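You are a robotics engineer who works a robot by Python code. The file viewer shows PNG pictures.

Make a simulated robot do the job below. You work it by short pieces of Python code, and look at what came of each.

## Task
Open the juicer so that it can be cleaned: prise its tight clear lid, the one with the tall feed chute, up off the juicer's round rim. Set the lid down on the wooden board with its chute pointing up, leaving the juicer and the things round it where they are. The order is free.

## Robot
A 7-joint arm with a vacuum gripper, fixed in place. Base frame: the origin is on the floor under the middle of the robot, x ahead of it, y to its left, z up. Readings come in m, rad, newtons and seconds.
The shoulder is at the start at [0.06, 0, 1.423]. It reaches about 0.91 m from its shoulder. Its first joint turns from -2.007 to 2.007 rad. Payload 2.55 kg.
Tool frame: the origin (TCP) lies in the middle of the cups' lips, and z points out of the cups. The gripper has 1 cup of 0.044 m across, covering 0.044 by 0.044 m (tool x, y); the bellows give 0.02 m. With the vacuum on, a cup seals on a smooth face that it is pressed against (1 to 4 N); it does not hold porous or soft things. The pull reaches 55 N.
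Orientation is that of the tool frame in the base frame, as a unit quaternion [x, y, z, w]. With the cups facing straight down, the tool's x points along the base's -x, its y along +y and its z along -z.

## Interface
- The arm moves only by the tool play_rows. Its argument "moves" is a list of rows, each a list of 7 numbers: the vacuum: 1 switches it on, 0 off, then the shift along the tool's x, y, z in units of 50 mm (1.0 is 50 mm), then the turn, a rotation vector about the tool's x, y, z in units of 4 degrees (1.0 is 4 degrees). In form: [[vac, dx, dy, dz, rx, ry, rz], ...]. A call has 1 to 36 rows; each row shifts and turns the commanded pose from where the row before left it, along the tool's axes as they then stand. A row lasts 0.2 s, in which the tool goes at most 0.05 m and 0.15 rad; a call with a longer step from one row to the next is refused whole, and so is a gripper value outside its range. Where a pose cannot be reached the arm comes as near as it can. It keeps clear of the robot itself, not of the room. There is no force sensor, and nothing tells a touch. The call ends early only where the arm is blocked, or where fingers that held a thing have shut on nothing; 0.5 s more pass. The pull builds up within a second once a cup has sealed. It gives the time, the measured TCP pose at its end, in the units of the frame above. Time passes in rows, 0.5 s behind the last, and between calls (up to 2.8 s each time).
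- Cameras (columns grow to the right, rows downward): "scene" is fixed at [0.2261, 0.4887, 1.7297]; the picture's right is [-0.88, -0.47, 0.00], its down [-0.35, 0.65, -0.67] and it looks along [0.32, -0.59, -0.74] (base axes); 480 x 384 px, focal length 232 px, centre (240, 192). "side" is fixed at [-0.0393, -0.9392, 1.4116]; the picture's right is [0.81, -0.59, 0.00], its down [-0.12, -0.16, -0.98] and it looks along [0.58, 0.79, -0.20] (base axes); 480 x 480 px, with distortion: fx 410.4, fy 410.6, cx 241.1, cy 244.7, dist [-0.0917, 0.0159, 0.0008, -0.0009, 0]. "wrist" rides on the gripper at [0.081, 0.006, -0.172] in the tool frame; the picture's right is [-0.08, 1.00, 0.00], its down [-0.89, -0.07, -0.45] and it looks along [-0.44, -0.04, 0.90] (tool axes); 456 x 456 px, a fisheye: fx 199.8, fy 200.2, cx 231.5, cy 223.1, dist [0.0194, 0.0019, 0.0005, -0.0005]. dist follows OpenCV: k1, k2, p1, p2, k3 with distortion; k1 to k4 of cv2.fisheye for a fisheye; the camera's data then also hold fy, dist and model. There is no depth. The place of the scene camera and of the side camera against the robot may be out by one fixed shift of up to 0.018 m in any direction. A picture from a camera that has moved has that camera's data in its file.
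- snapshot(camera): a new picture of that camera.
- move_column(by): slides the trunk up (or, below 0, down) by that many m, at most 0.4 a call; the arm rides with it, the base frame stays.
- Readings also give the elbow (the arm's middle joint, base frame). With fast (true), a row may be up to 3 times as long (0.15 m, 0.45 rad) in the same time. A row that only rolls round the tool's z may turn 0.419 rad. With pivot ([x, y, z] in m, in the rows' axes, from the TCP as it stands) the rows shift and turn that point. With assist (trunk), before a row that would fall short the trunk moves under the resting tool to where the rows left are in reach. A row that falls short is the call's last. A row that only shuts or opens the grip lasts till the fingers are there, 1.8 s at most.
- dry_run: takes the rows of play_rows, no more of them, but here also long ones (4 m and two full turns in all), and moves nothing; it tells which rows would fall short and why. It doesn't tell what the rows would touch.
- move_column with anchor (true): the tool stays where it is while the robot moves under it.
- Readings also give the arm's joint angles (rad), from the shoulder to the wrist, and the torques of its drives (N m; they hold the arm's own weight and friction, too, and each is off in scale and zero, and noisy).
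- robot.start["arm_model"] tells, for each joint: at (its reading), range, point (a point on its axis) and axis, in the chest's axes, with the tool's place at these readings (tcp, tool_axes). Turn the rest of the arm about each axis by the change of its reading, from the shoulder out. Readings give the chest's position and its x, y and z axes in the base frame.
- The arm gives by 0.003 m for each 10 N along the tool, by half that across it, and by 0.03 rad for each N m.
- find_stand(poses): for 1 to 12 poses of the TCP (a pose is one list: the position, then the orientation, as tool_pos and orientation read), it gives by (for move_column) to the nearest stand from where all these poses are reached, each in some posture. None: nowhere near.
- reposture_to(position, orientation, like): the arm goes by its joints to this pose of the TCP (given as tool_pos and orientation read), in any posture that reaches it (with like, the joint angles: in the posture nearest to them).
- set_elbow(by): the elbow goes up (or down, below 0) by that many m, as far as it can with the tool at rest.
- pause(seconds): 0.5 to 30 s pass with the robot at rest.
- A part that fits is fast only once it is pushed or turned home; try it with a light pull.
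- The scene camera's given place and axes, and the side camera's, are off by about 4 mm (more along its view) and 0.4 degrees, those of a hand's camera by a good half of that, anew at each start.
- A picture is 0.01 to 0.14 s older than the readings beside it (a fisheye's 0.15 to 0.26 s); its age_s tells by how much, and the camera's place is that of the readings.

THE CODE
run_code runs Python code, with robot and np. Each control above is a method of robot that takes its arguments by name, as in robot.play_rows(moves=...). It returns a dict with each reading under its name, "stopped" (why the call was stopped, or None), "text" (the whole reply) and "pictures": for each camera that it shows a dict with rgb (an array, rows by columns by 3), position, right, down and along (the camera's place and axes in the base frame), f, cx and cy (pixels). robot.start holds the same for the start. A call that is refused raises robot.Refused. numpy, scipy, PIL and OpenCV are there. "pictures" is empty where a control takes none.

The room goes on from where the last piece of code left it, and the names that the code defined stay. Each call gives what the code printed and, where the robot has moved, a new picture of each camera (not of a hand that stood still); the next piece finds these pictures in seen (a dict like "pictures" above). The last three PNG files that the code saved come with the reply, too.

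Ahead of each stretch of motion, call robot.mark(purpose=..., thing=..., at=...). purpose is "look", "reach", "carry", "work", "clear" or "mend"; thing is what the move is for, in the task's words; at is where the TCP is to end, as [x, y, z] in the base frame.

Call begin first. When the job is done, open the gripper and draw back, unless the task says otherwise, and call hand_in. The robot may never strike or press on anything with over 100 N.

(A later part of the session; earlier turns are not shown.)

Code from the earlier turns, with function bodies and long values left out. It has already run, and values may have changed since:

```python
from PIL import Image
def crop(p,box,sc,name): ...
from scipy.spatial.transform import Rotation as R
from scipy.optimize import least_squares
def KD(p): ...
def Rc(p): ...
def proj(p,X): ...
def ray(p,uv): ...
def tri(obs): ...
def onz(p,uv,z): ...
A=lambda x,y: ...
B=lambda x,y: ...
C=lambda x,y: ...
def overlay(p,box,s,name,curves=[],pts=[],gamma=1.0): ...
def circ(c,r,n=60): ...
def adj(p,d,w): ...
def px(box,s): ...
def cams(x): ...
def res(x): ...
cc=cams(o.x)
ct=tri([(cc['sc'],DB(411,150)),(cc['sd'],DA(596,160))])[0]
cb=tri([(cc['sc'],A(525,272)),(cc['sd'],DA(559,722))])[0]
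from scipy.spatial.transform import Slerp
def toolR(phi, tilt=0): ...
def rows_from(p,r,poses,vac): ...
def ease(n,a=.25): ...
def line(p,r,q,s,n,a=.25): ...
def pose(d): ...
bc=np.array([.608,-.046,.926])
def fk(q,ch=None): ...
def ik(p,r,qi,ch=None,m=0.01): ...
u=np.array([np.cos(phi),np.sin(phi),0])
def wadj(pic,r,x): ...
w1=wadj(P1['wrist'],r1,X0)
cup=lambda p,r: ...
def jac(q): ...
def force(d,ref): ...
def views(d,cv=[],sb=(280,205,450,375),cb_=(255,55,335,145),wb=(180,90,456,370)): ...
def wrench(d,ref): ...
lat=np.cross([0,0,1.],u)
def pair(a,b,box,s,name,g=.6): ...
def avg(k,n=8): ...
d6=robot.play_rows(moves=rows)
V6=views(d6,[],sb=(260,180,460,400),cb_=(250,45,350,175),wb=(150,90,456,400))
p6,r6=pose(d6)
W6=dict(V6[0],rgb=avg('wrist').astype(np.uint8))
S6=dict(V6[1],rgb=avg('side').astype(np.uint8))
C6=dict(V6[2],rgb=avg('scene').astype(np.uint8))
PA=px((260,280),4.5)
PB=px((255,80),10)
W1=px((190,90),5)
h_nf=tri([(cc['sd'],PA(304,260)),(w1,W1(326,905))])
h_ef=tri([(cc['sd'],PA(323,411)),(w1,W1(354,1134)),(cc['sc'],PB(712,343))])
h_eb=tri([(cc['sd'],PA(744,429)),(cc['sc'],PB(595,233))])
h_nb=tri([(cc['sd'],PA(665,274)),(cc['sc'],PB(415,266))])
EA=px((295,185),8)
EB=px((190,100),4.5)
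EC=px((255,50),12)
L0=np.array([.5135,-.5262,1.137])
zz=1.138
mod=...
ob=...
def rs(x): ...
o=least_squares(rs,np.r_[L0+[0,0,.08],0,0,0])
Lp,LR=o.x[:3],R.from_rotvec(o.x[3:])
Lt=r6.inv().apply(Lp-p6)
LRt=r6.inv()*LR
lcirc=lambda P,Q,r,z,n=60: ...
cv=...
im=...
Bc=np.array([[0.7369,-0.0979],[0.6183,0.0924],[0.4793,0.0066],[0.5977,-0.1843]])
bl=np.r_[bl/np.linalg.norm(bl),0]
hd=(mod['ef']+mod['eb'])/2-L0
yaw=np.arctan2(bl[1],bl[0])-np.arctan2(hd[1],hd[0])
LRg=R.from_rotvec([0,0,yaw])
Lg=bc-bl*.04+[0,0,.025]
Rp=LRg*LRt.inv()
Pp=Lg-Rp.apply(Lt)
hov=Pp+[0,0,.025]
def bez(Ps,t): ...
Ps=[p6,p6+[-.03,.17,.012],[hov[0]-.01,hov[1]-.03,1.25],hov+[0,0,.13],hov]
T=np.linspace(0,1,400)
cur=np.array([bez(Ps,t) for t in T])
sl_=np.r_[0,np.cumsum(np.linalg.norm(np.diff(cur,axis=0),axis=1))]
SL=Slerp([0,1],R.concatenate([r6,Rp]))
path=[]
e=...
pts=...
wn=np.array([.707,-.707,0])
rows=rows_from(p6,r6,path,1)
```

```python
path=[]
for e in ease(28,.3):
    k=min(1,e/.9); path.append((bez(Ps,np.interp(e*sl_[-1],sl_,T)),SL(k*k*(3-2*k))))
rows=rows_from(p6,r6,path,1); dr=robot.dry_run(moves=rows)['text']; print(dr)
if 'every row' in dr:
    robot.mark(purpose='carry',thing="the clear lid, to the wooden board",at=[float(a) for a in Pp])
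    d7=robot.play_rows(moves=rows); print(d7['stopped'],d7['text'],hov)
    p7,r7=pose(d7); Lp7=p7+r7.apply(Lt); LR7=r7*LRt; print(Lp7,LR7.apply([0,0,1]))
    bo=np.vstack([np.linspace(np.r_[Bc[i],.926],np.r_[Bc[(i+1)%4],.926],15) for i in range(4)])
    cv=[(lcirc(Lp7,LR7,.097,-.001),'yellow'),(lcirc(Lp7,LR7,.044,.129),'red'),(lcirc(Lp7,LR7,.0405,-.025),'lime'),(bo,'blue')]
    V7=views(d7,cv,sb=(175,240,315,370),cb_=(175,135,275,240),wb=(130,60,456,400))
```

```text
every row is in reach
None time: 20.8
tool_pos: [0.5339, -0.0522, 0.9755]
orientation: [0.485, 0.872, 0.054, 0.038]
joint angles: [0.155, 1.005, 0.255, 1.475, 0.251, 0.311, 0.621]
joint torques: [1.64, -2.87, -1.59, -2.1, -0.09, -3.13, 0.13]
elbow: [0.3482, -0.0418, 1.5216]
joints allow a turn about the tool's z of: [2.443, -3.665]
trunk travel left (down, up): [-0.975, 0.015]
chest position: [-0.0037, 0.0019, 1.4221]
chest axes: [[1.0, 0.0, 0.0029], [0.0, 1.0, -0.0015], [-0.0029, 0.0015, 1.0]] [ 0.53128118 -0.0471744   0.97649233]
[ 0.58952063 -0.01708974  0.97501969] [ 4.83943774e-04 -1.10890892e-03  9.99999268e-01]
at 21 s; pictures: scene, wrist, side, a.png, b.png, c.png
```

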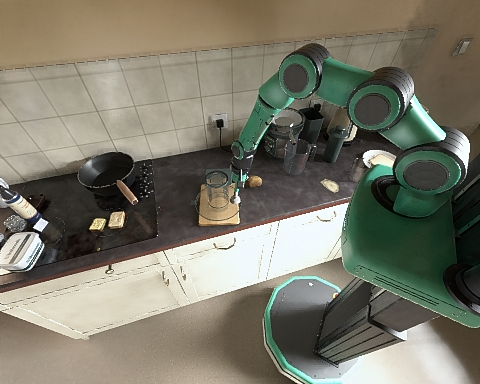

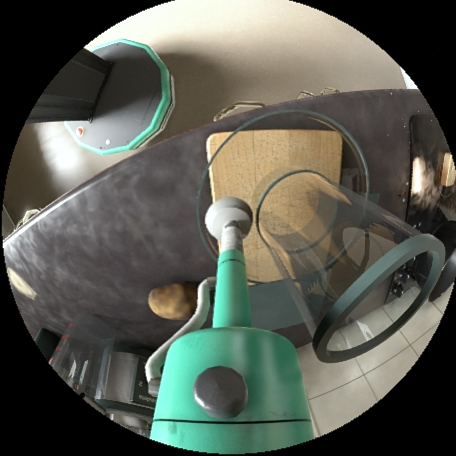

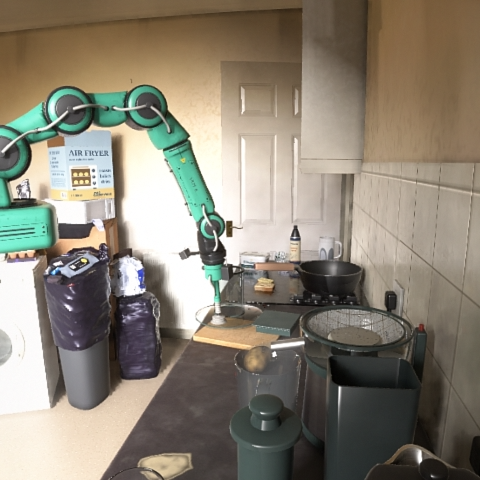

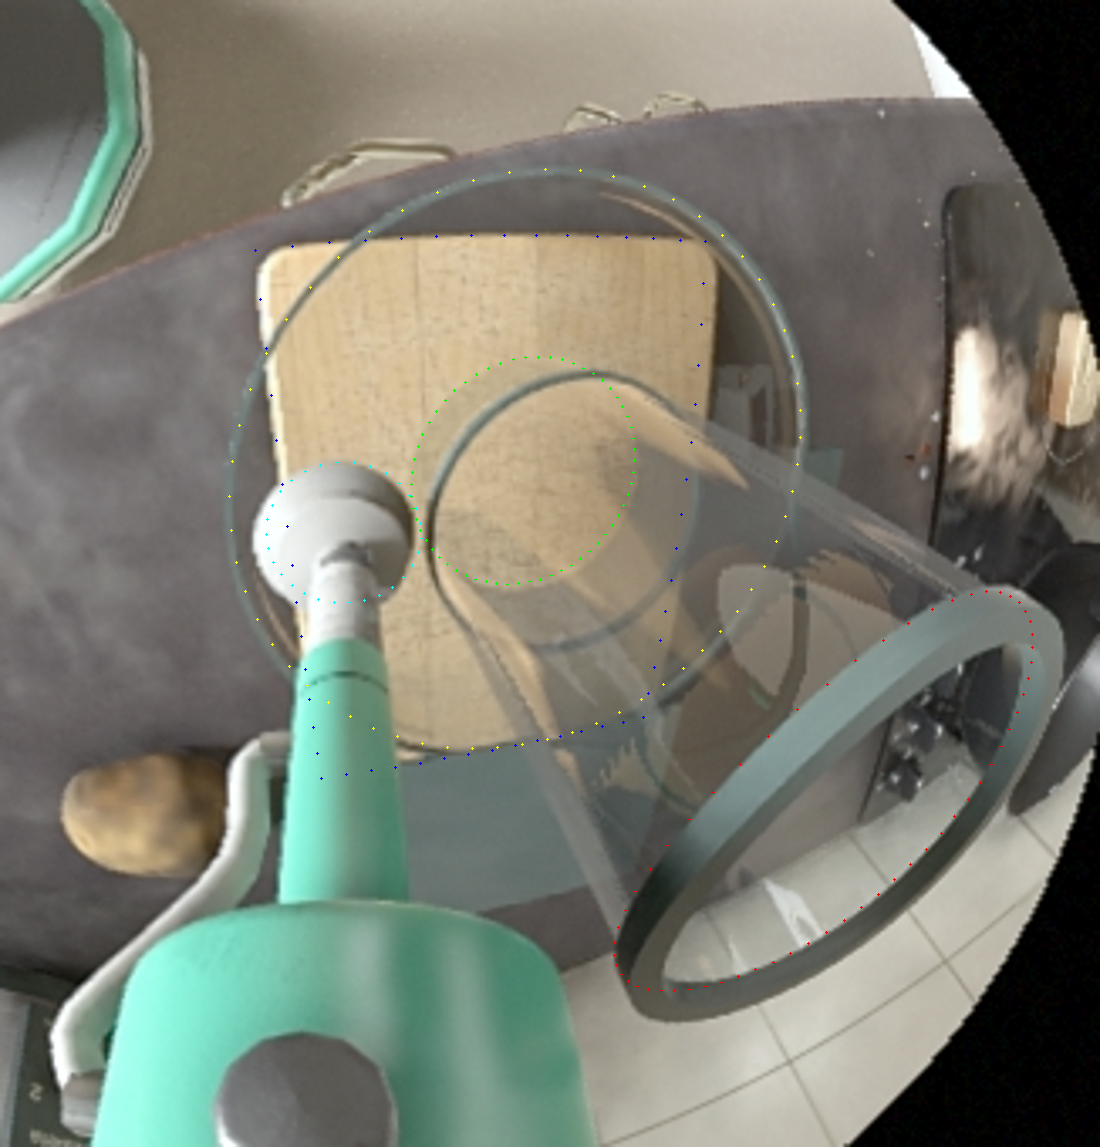

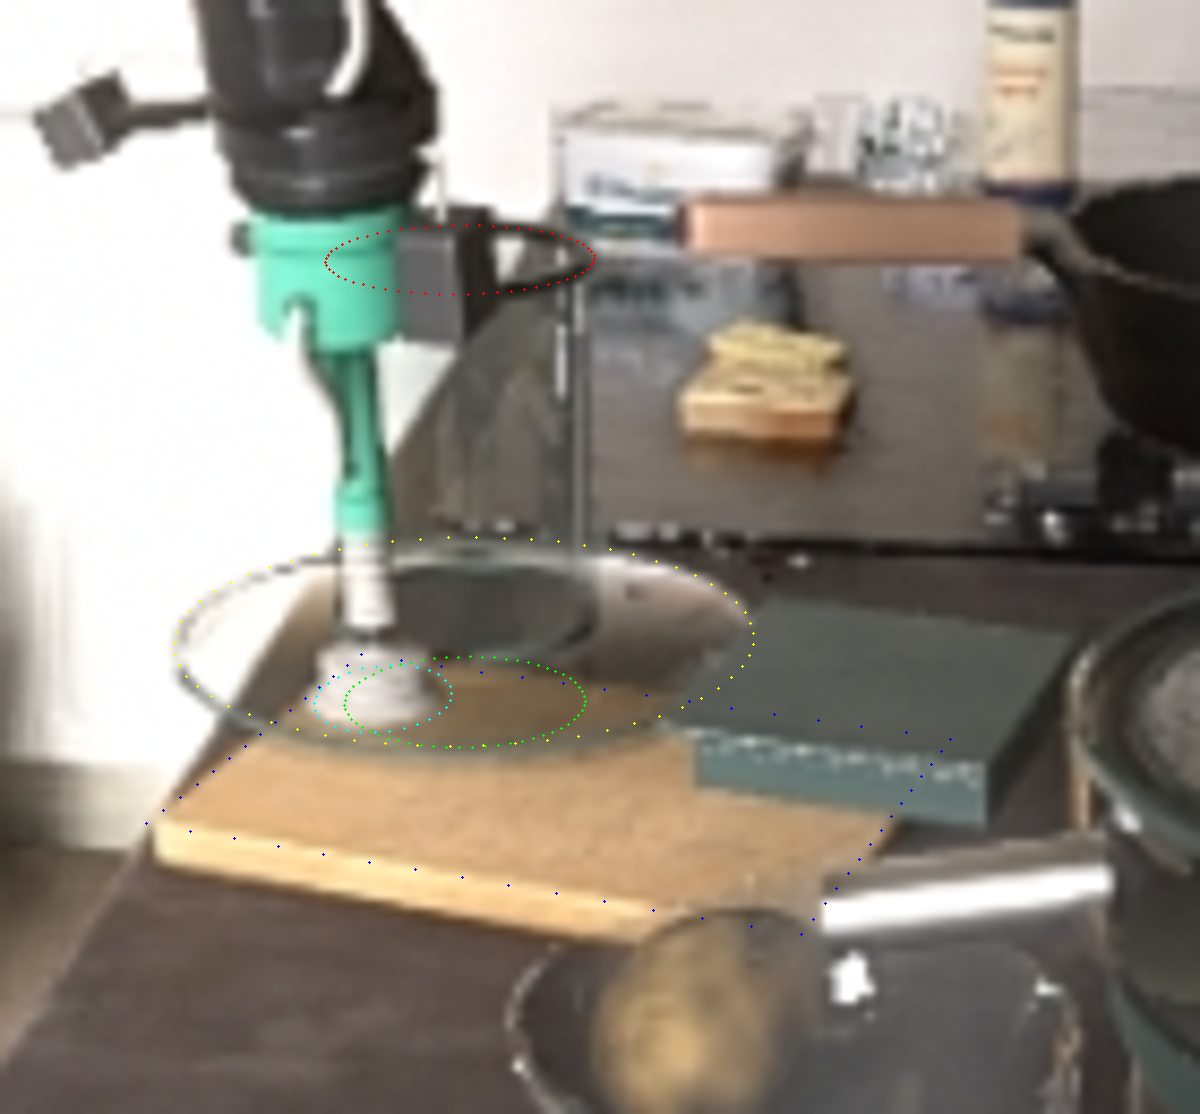

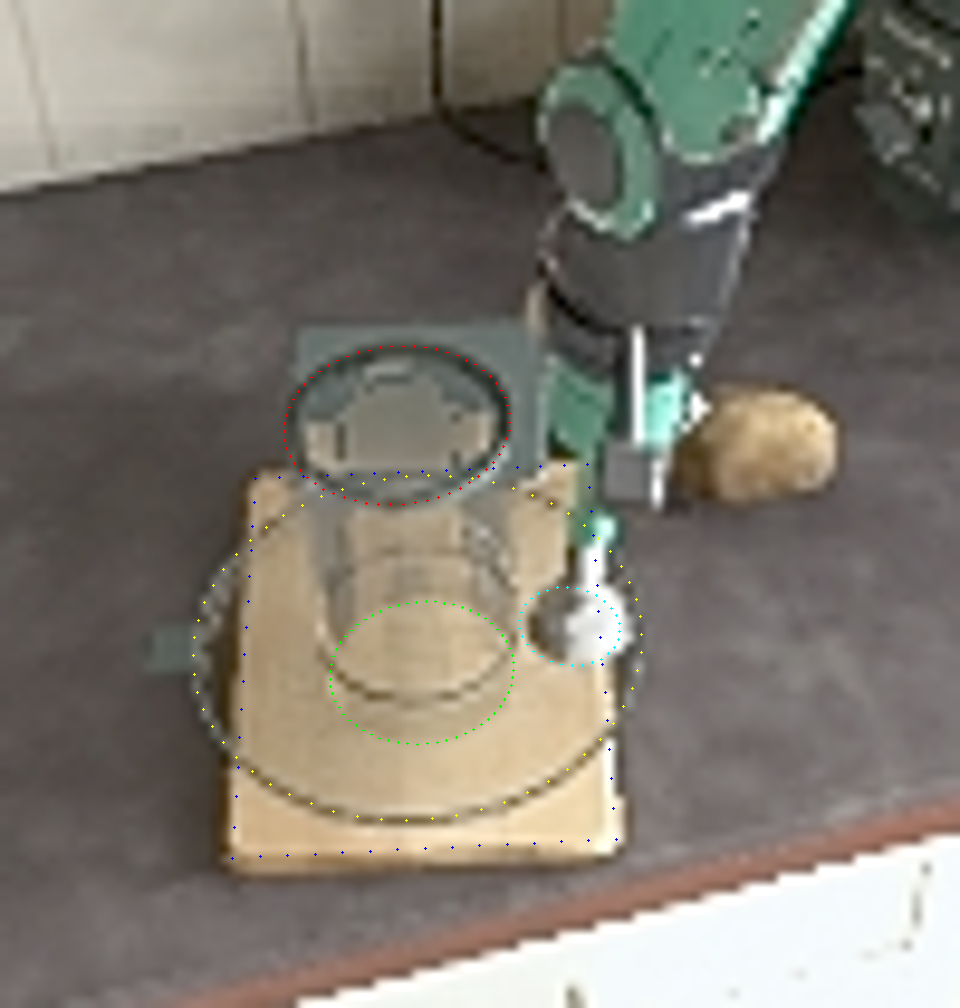

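```python
path=line(p7,r7,p7+[0,0,-.0245],r7,7,.35)
robot.mark(purpose='carry',thing="set the clear lid down on the wooden board",at=[float(a) for a in path[-1][0]])
d8=robot.play_rows(moves=rows_from(p7,r7,path,1)); print(d8['stopped'],d8['text'],path[-1][0]); print(force(d8,d7))
p8,r8=pose(d8); Lp8=p8+r8.apply(Lt); LR8=r8*LRt
cv=[(lcirc(Lp8,LR8,.097,-.001),'yellow'),(lcirc(Lp8,LR8,.044,.129),'red'),(lcirc(Lp8,LR8,.0405,-.025),'lime'),(bo,'blue')]
V8=views(d8,cv,sb=(175,240,315,370),cb_=(175,135,275,240),wb=(130,60,456,400))
```

```text
None time: 22.4
tool_pos: [0.5337, -0.051, 0.9503]
orientation: [0.485, 0.872, 0.054, 0.038]
joint angles: [0.154, 1.072, 0.264, 1.421, 0.272, 0.29, 0.602]
joint torques: [1.98, -3.5, -1.89, -2.42, -0.07, -3.13, 0.12]
elbow: [0.3541, -0.0438, 1.4981]
joints allow a turn about the tool's z of: [2.443, -3.665]
trunk travel left (down, up): [-0.975, 0.015]
chest position: [-0.0038, 0.002, 1.4221]
chest axes: [[1.0, 0.0, 0.003], [0.0, 1.0, -0.0015], [-0.003, 0.0015, 1.0]] [ 0.5339 -0.0522  0.951 ]
[-0.12186073 -0.65881613  1.24519562]
at 22 s; pictures: scene, wrist, side, a.png, b.png, c.png
```

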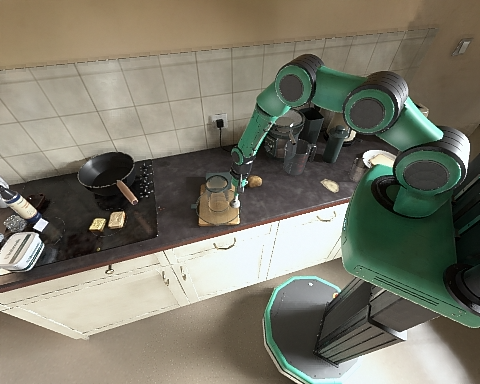

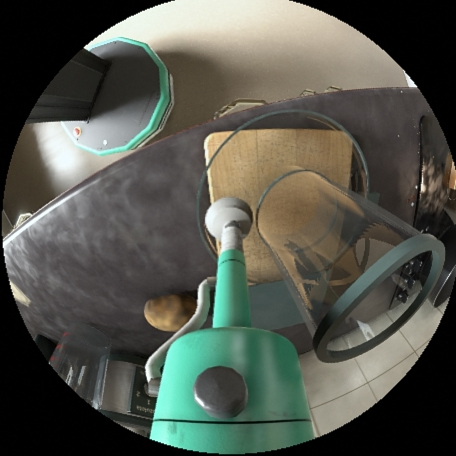

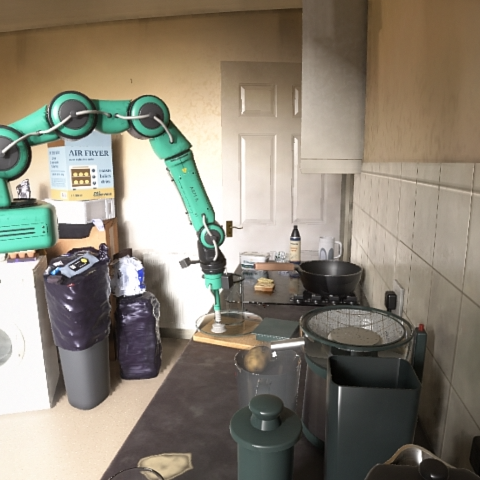

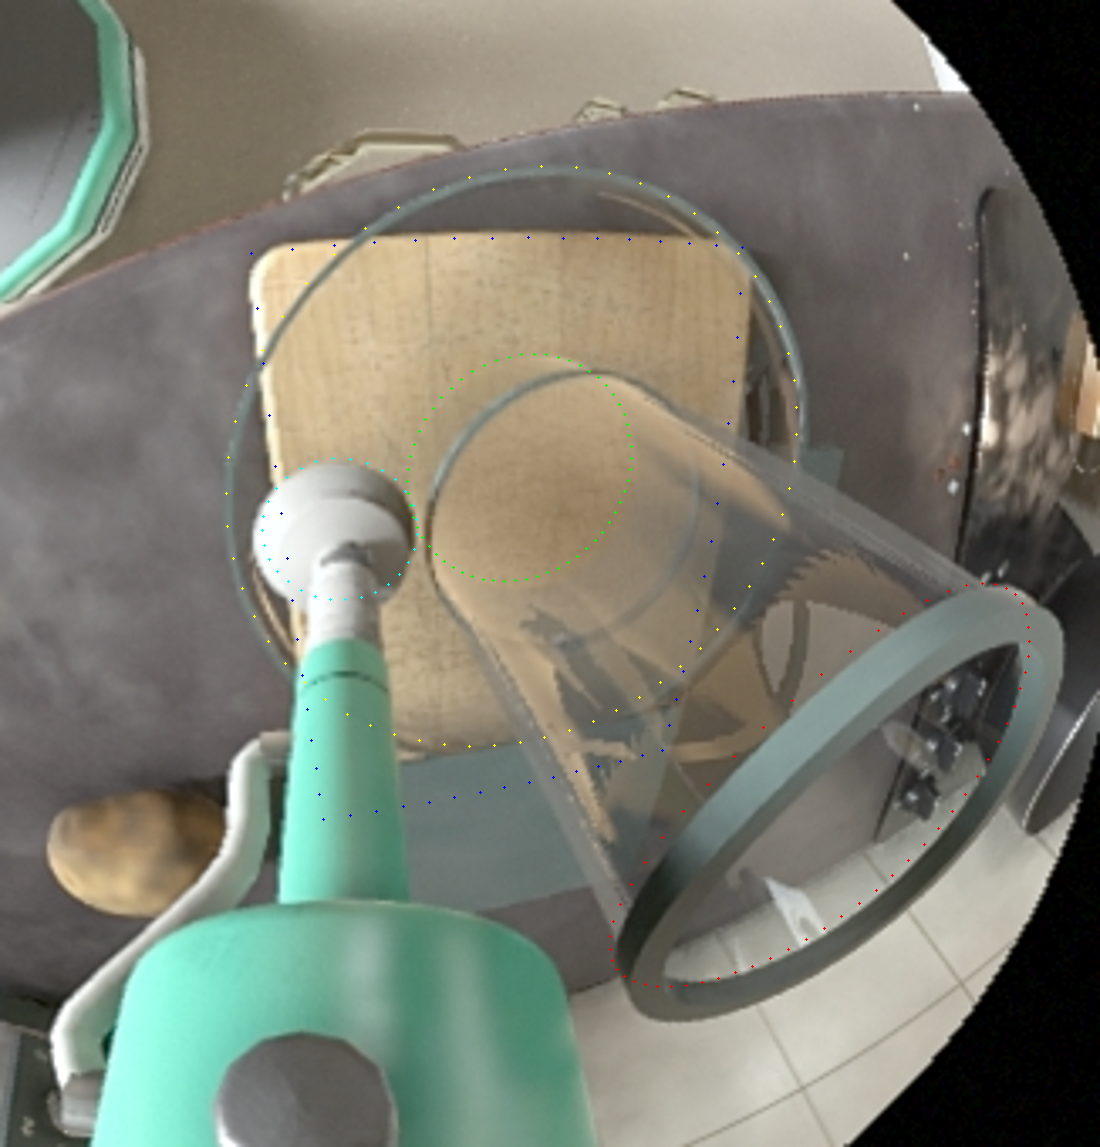

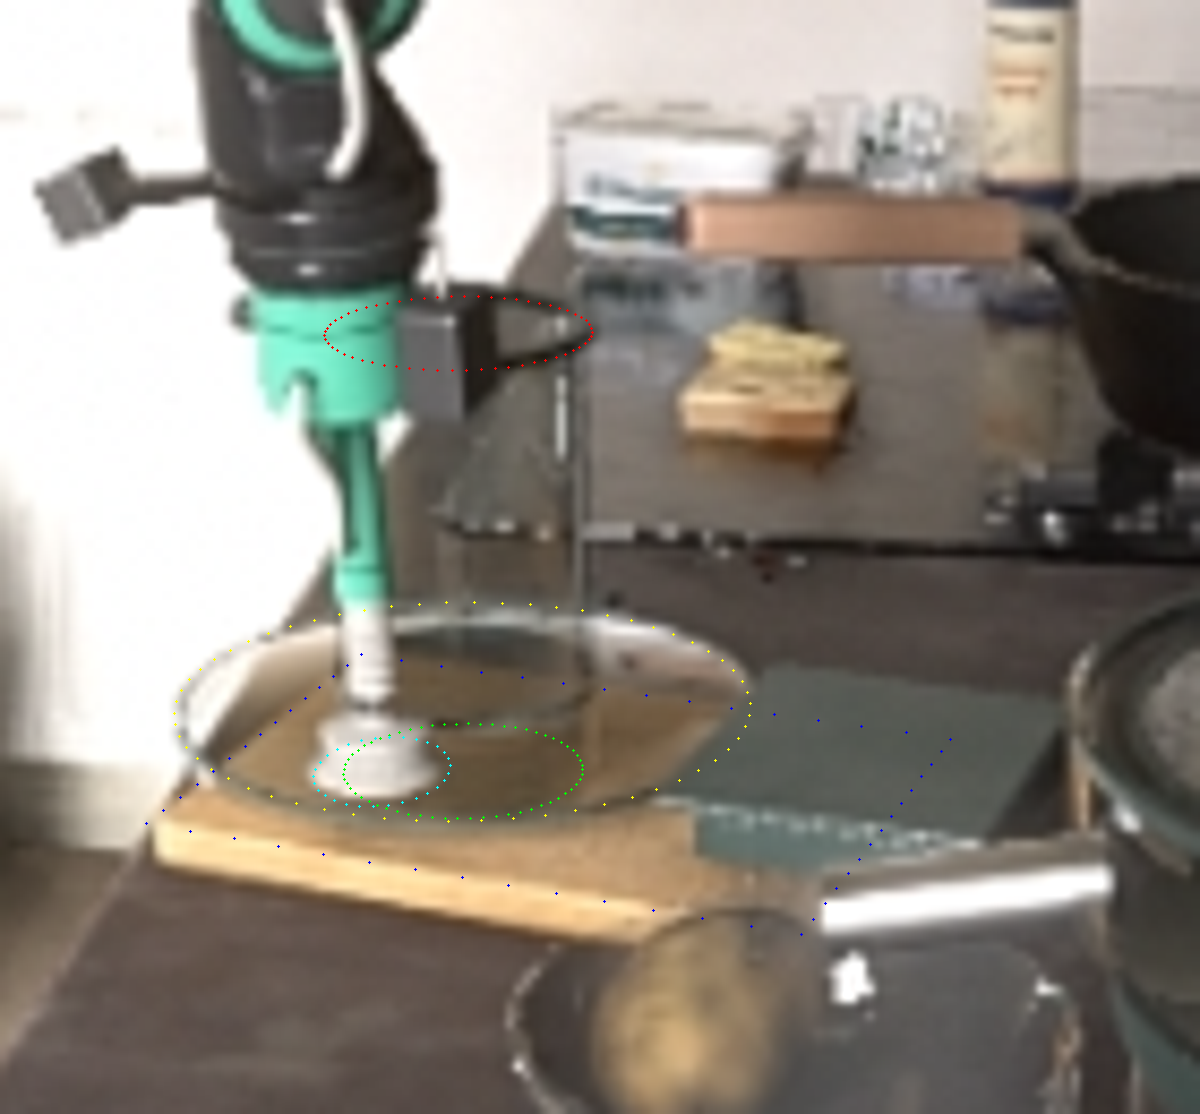

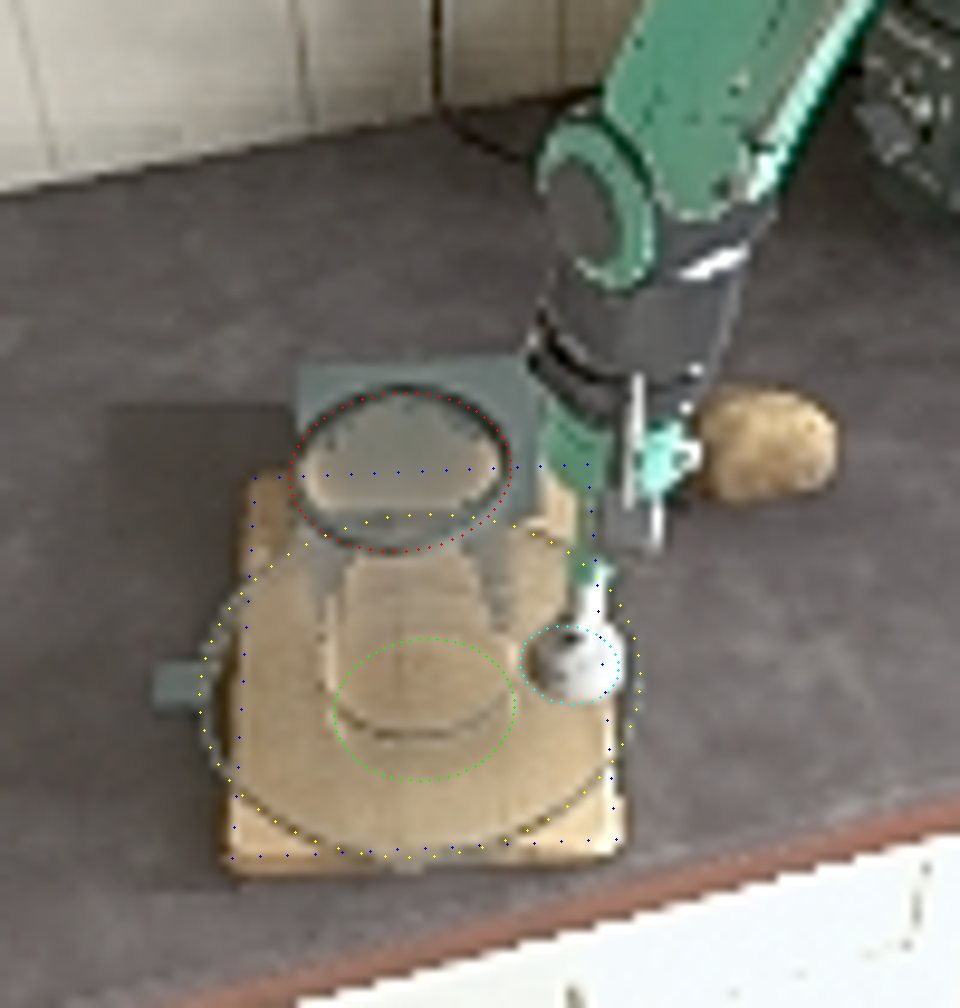

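```python
from scipy.ndimage import map_coordinates,gaussian_filter
W8=dict(V8[0],rgb=avg('wrist').astype(np.uint8)); W7=V7[0]
bw=np.cross([0,0,1.],bl)
def edge_pts(c,a,b,n_out,z=.926,span=.012,n=12):
    im=c['rgb'].astype(float); g=gaussian_filter(im[...,0],.5); out=[]
    for t in np.linspace(0,1,n):
        s=np.linspace(-span,span,97); X=a+(b-a)*t+s[:,None]*n_out; uv=proj(c,X)
        v=map_coordinates(g,[uv[:,1],uv[:,0]],order=3); k=np.argmin(np.gradient(v)); out.append(uv[k])
    return out
E={'front':(bc-bl*.112-bw*.04,bc-bl*.112+bw*.05,-bl),'far':(bc+bw*.083-bl*.09,bc+bw*.083-bl*.06,bw)}
for nm,(a,b,n_) in E.items():
    for cn,c in(('w7',W7),('w8',W8),('w0',cc['wr']),('sd',cc['sd']),('sc',cc['sc'])):
        uv=edge_pts(c,a,b,n_,span=.012 if cn in('w7','w8') else .025)
        print(nm,cn,[round(float(np.median([(onz(c,q,z)-bc)@n_ for q in uv])),4) for z in(.918,.922,.926,.930)])
cv=[(lcirc(Lp8,LR8,.0405,-z,40),c) for z,c in((.018,'red'),(.025,'lime'))]
overlay(W8,(240,150,350,260),10,'a.png',cv)
overlay(dict(V8[1],rgb=avg('side').astype(np.uint8)),(190,300,300,360),12,'b.png',gamma=.8)
```

```text
front w7 [0.1121, 0.1122, 0.1123, 0.1123]
front w8 [0.1139, 0.1139, 0.114, 0.1141]
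front w0 [0.116, 0.1158, 0.1156, 0.1155]
front sd [0.1218, 0.1173, 0.1128, 0.1083]
front sc [0.1094, 0.1121, 0.1149, 0.1176]
far w7 [0.0942, 0.0911, 0.088, 0.0849]
far w8 [0.0936, 0.0902, 0.0867, 0.0833]
far w0 [0.0982, 0.0929, 0.0877, 0.0824]
far sd [0.1062, 0.0968, 0.0874, 0.078]
far sc [0.0859, 0.0852, 0.0846, 0.0839]
at 22 s; pictures: a.png, b.png
```

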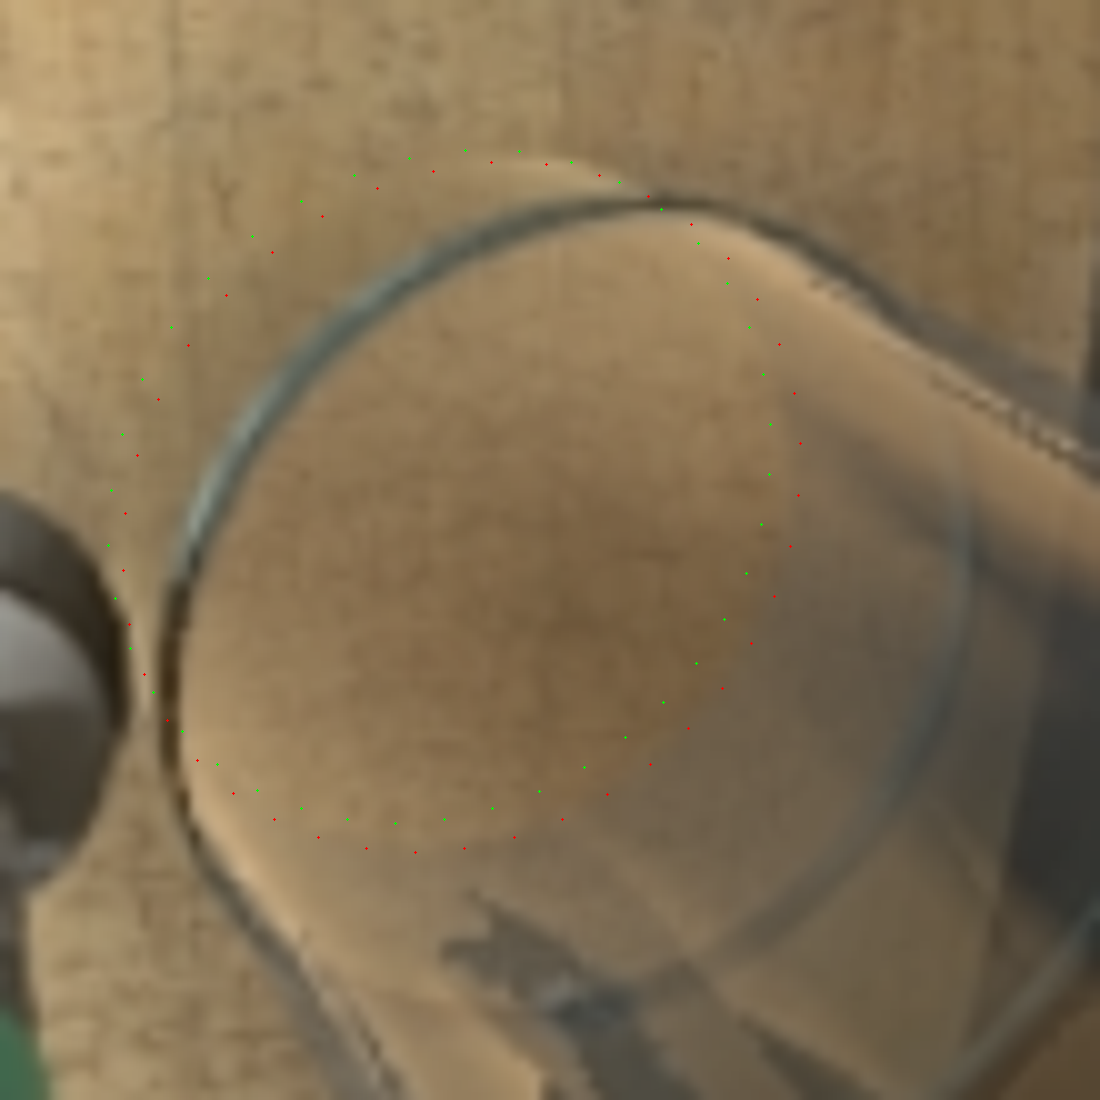

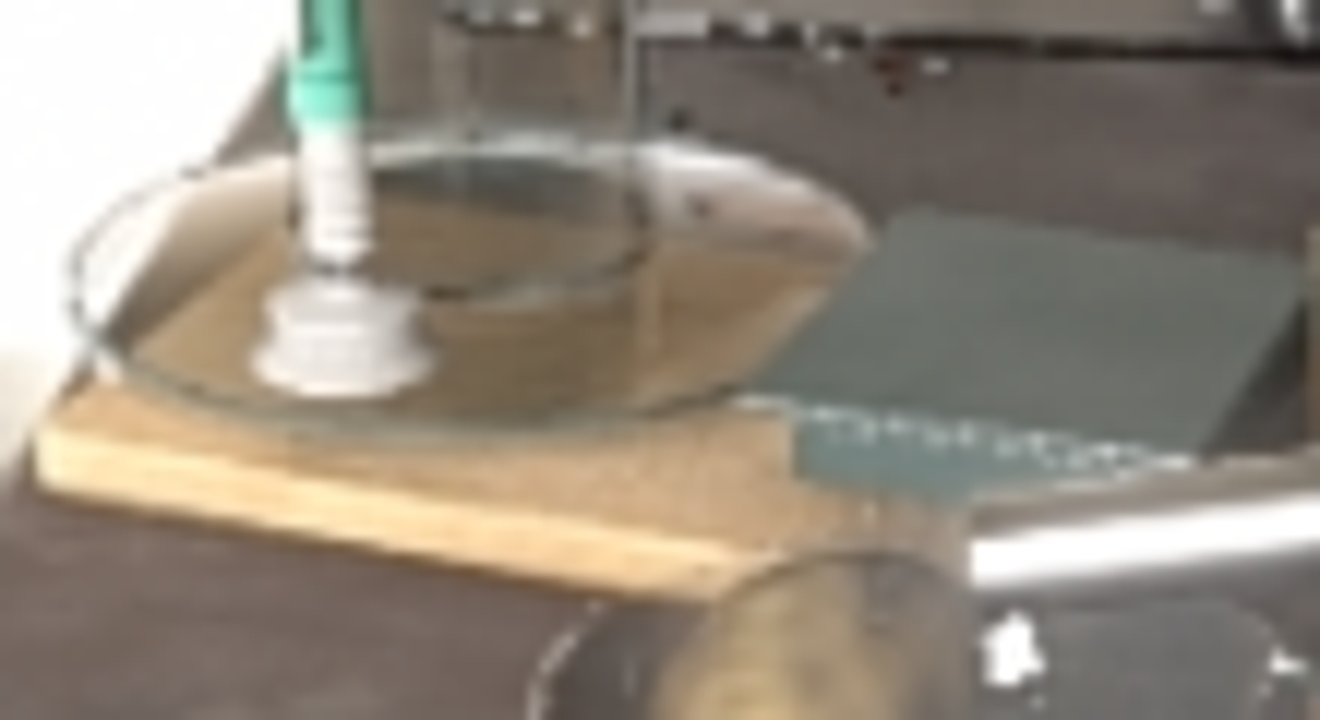

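```python
path=line(p8,r8,p8+[0,0,-.006],r8,3,.3)
robot.mark(purpose='carry',thing="set the clear lid down on the wooden board",at=[float(a) for a in path[-1][0]])
d9=robot.play_rows(moves=rows_from(p8,r8,path,1)); print(d9['stopped'],d9['text'],path[-1][0]); print(force(d9,d8))
W9=avg('wrist')
pair(W8['rgb'],W9,(190,100,456,370),3.2,'a.png',g=.8)
Image.fromarray(np.clip(128+3*(W9-W8['rgb']),0,255).astype(np.uint8)).resize((912,912),Image.BICUBIC).save('b.png')
```

```text
None time: 23.3
tool_pos: [0.5337, -0.0515, 0.9499]
orientation: [0.482, 0.873, 0.058, 0.038]
joint angles: [0.157, 1.08, 0.265, 1.407, 0.293, 0.293, 0.576]
joint torques: [2.25, 1.14, -0.53, -2.7, 0.03, -3.85, 0.1]
elbow: [0.3559, -0.0453, 1.4958]
joints allow a turn about the tool's z of: [2.443, -3.665]
trunk travel left (down, up): [-0.975, 0.015]
chest position: [-0.0074, 0.0027, 1.4223]
chest axes: [[1.0, 0.0001, 0.0047], [-0.0001, 1.0, -0.0018], [-0.0047, 0.0018, 1.0]] [ 0.5337 -0.051   0.9443]
[  5.28489253  -0.97852092 -14.19345702]
at 23 s; pictures: scene, wrist, side, a.png, b.png
```

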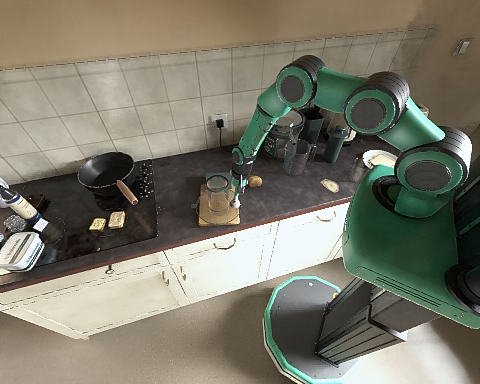

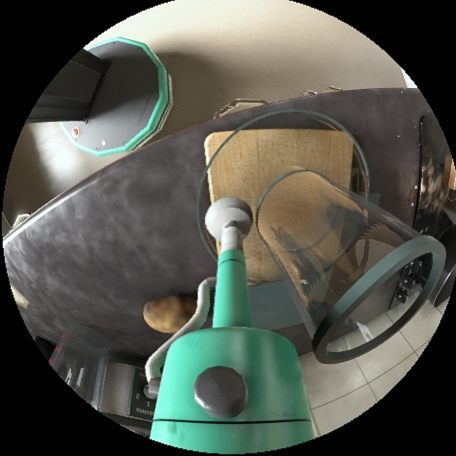

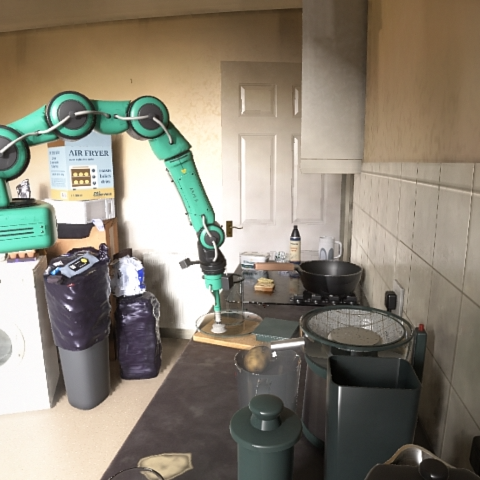

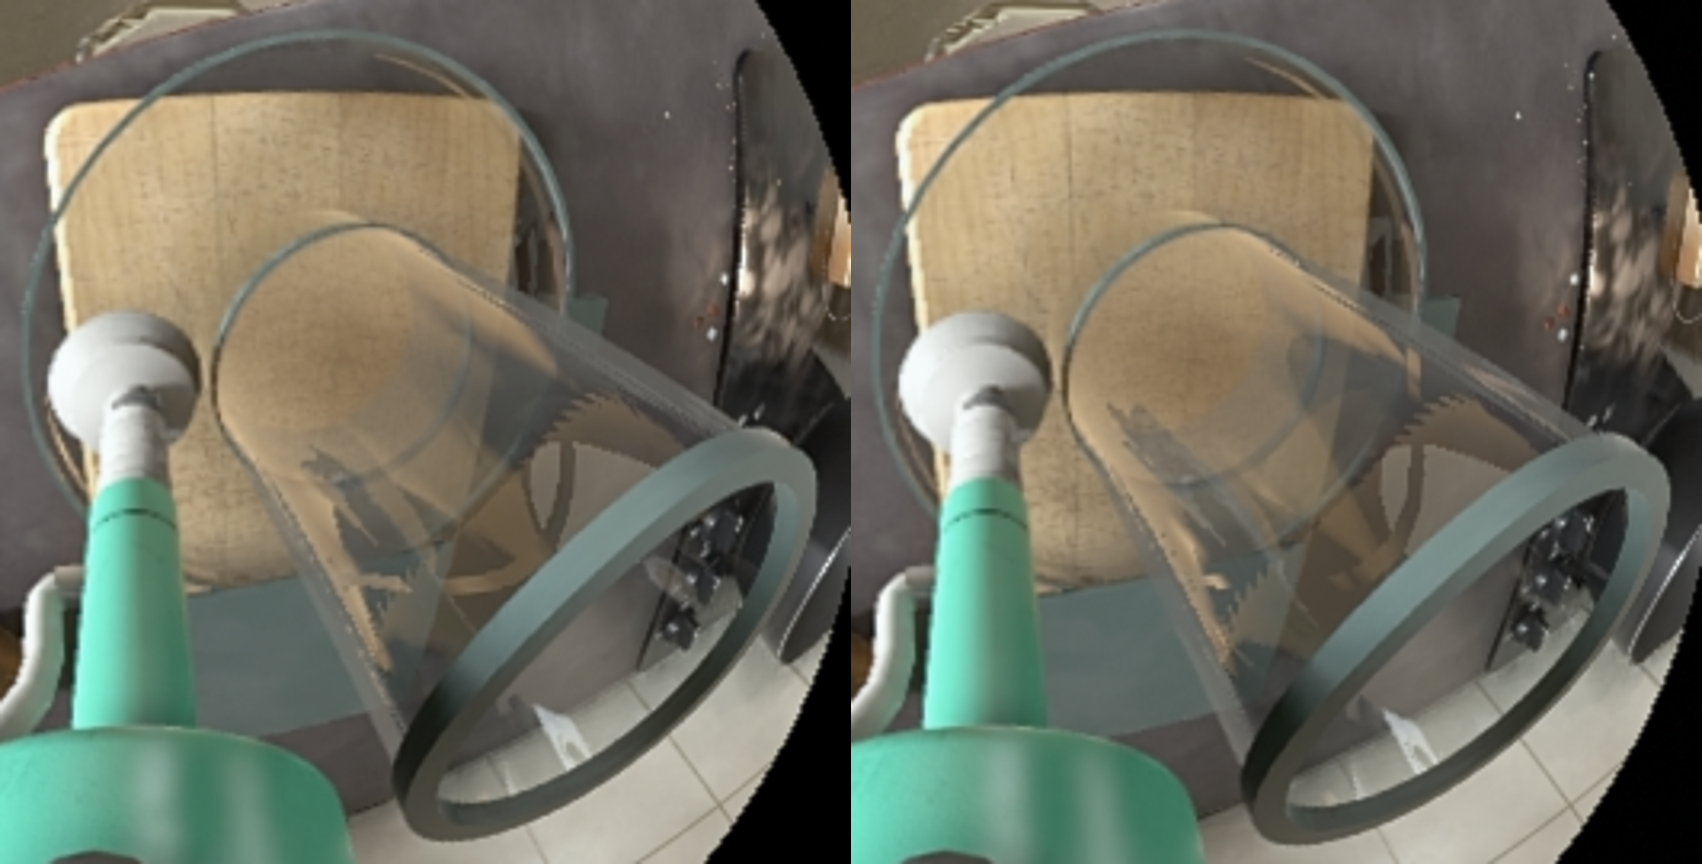

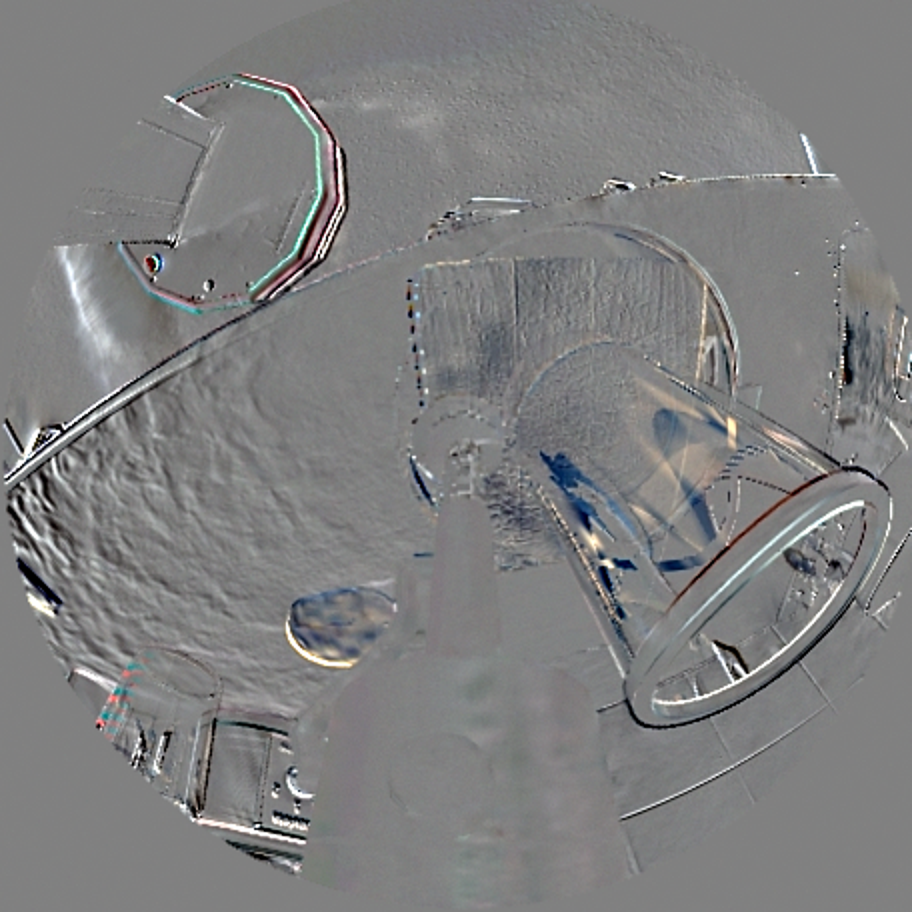

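```python
p9,r9=pose(d9)
path=[(p9+[0,0,z],r9) for z in(.005,.007,.009,.011,.014)]
end=path[-1][0]+r9.apply([0,-.045,-.17])
path+=line(path[-1][0],r9,end,r9,9,.35)
rows=rows_from(p9,r9,path,[1]+[0]*13); dr=robot.dry_run(moves=rows)['text']; print(dr)
if 'every row' in dr:
    robot.mark(purpose='clear',thing="the clear lid on the board",at=[float(a) for a in end])
    d10=robot.play_rows(moves=rows); print(d10['stopped'],d10['text'],end)
    cv=[(lcirc(Lp8,LR8,.097,-.001),'yellow'),(lcirc(Lp8,LR8,.044,.129),'red'),(bo,'blue')]
    V10=views(d10,cv,sb=(175,240,315,370),cb_=(175,135,275,240),wb=(150,100,380,330))
```

```text
every row is in reach
None time: 27.1
tool_pos: [0.4759, -0.0847, 1.1199]
orientation: [0.485, 0.872, 0.054, 0.039]
joint angles: [0.258, 0.499, 0.264, 1.869, 0.215, 0.415, 0.565]
joint torques: [0.21, -13.65, -8.66, -2.98, 0.1, -0.07, 0.03]
elbow: [0.2654, -0.0571, 1.6502]
joints allow a turn about the tool's z of: [2.443, -3.491]
trunk travel left (down, up): [-0.975, 0.015]
chest position: [0.0005, 0.0006, 1.4225]
chest axes: [[1.0, 0.0, -0.0009], [0.0, 1.0, -0.0007], [0.0009, 0.0007, 1.0]] [ 0.47520019 -0.08626864  1.12605398]
at 27 s; pictures: scene, wrist, side, a.png, b.png, c.png
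```

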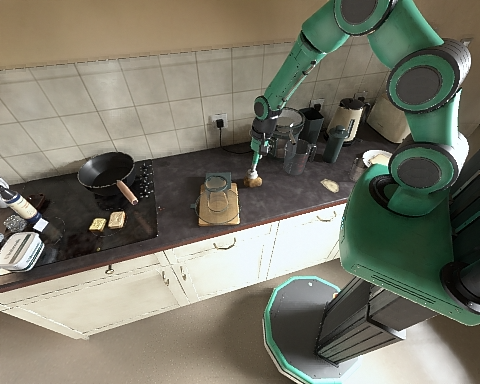

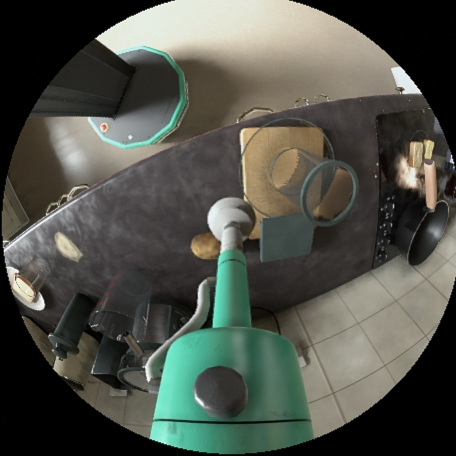

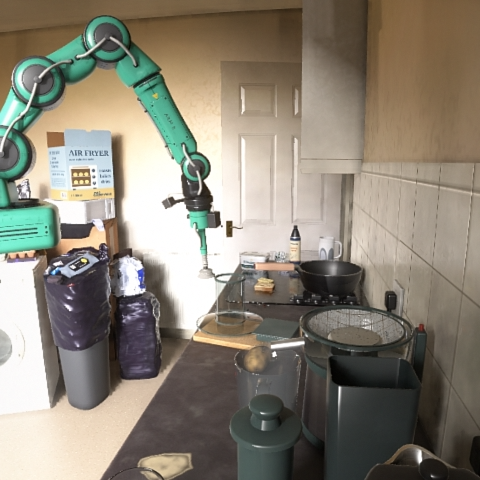

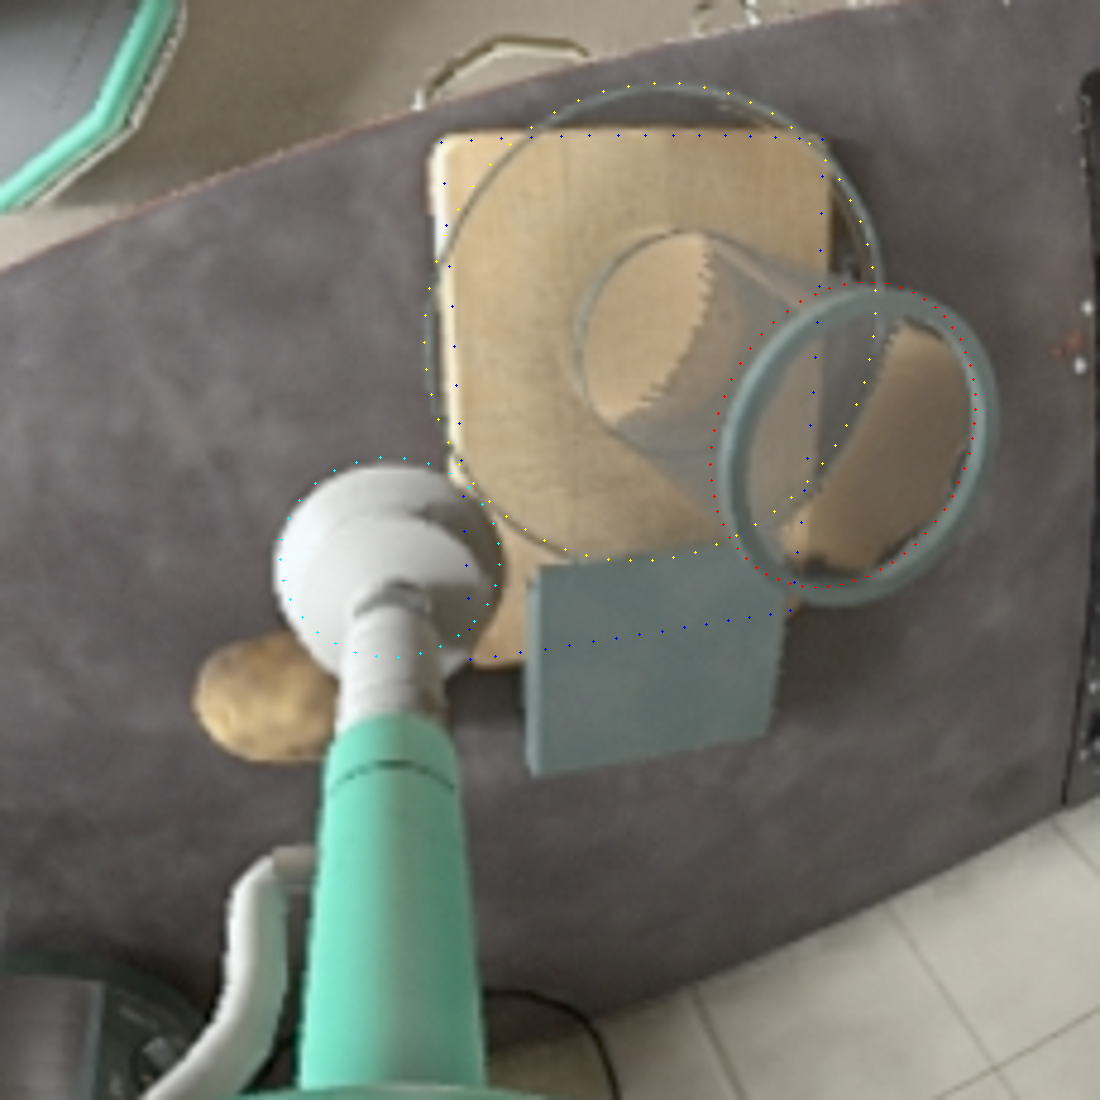

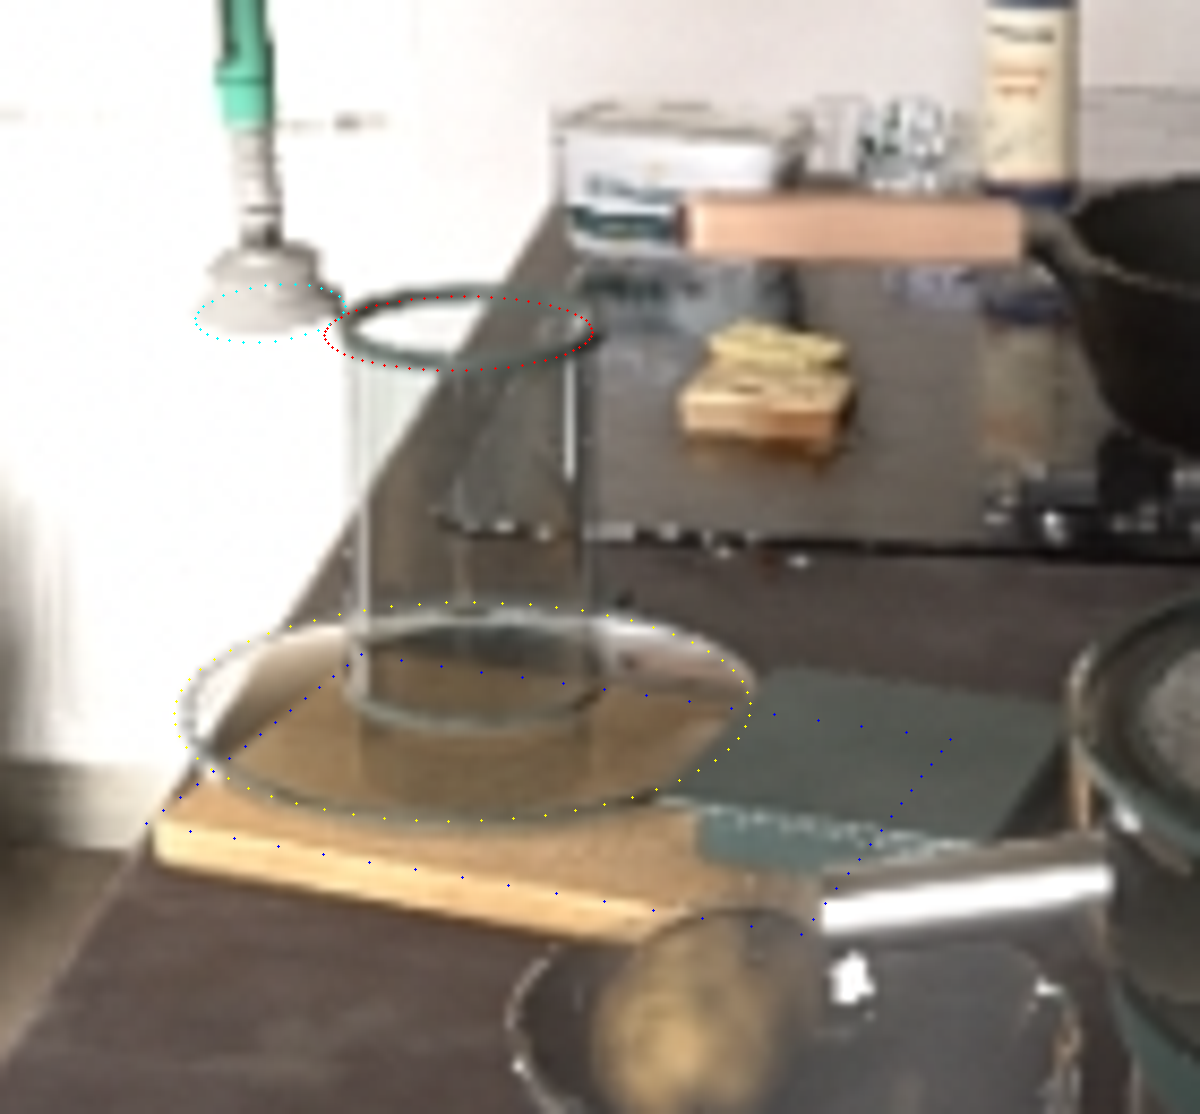

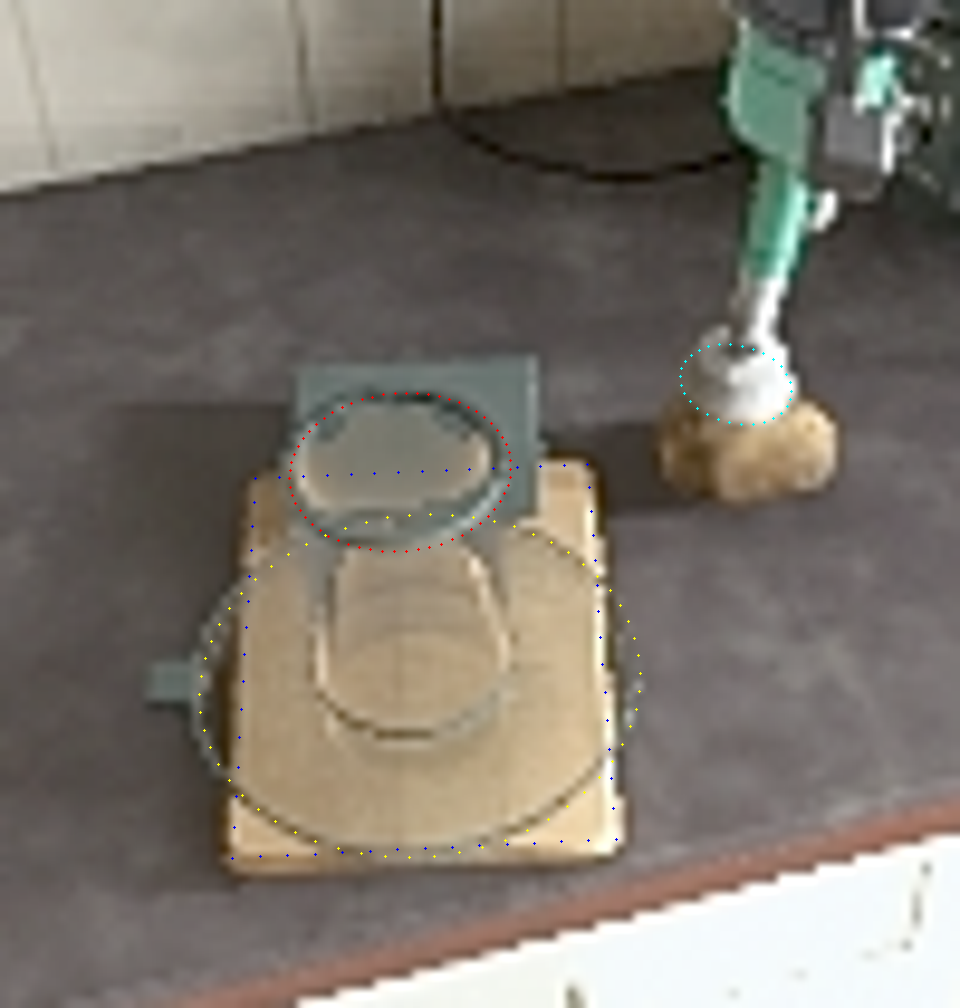

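Request:
hand_in()

```text
Handed in.
```

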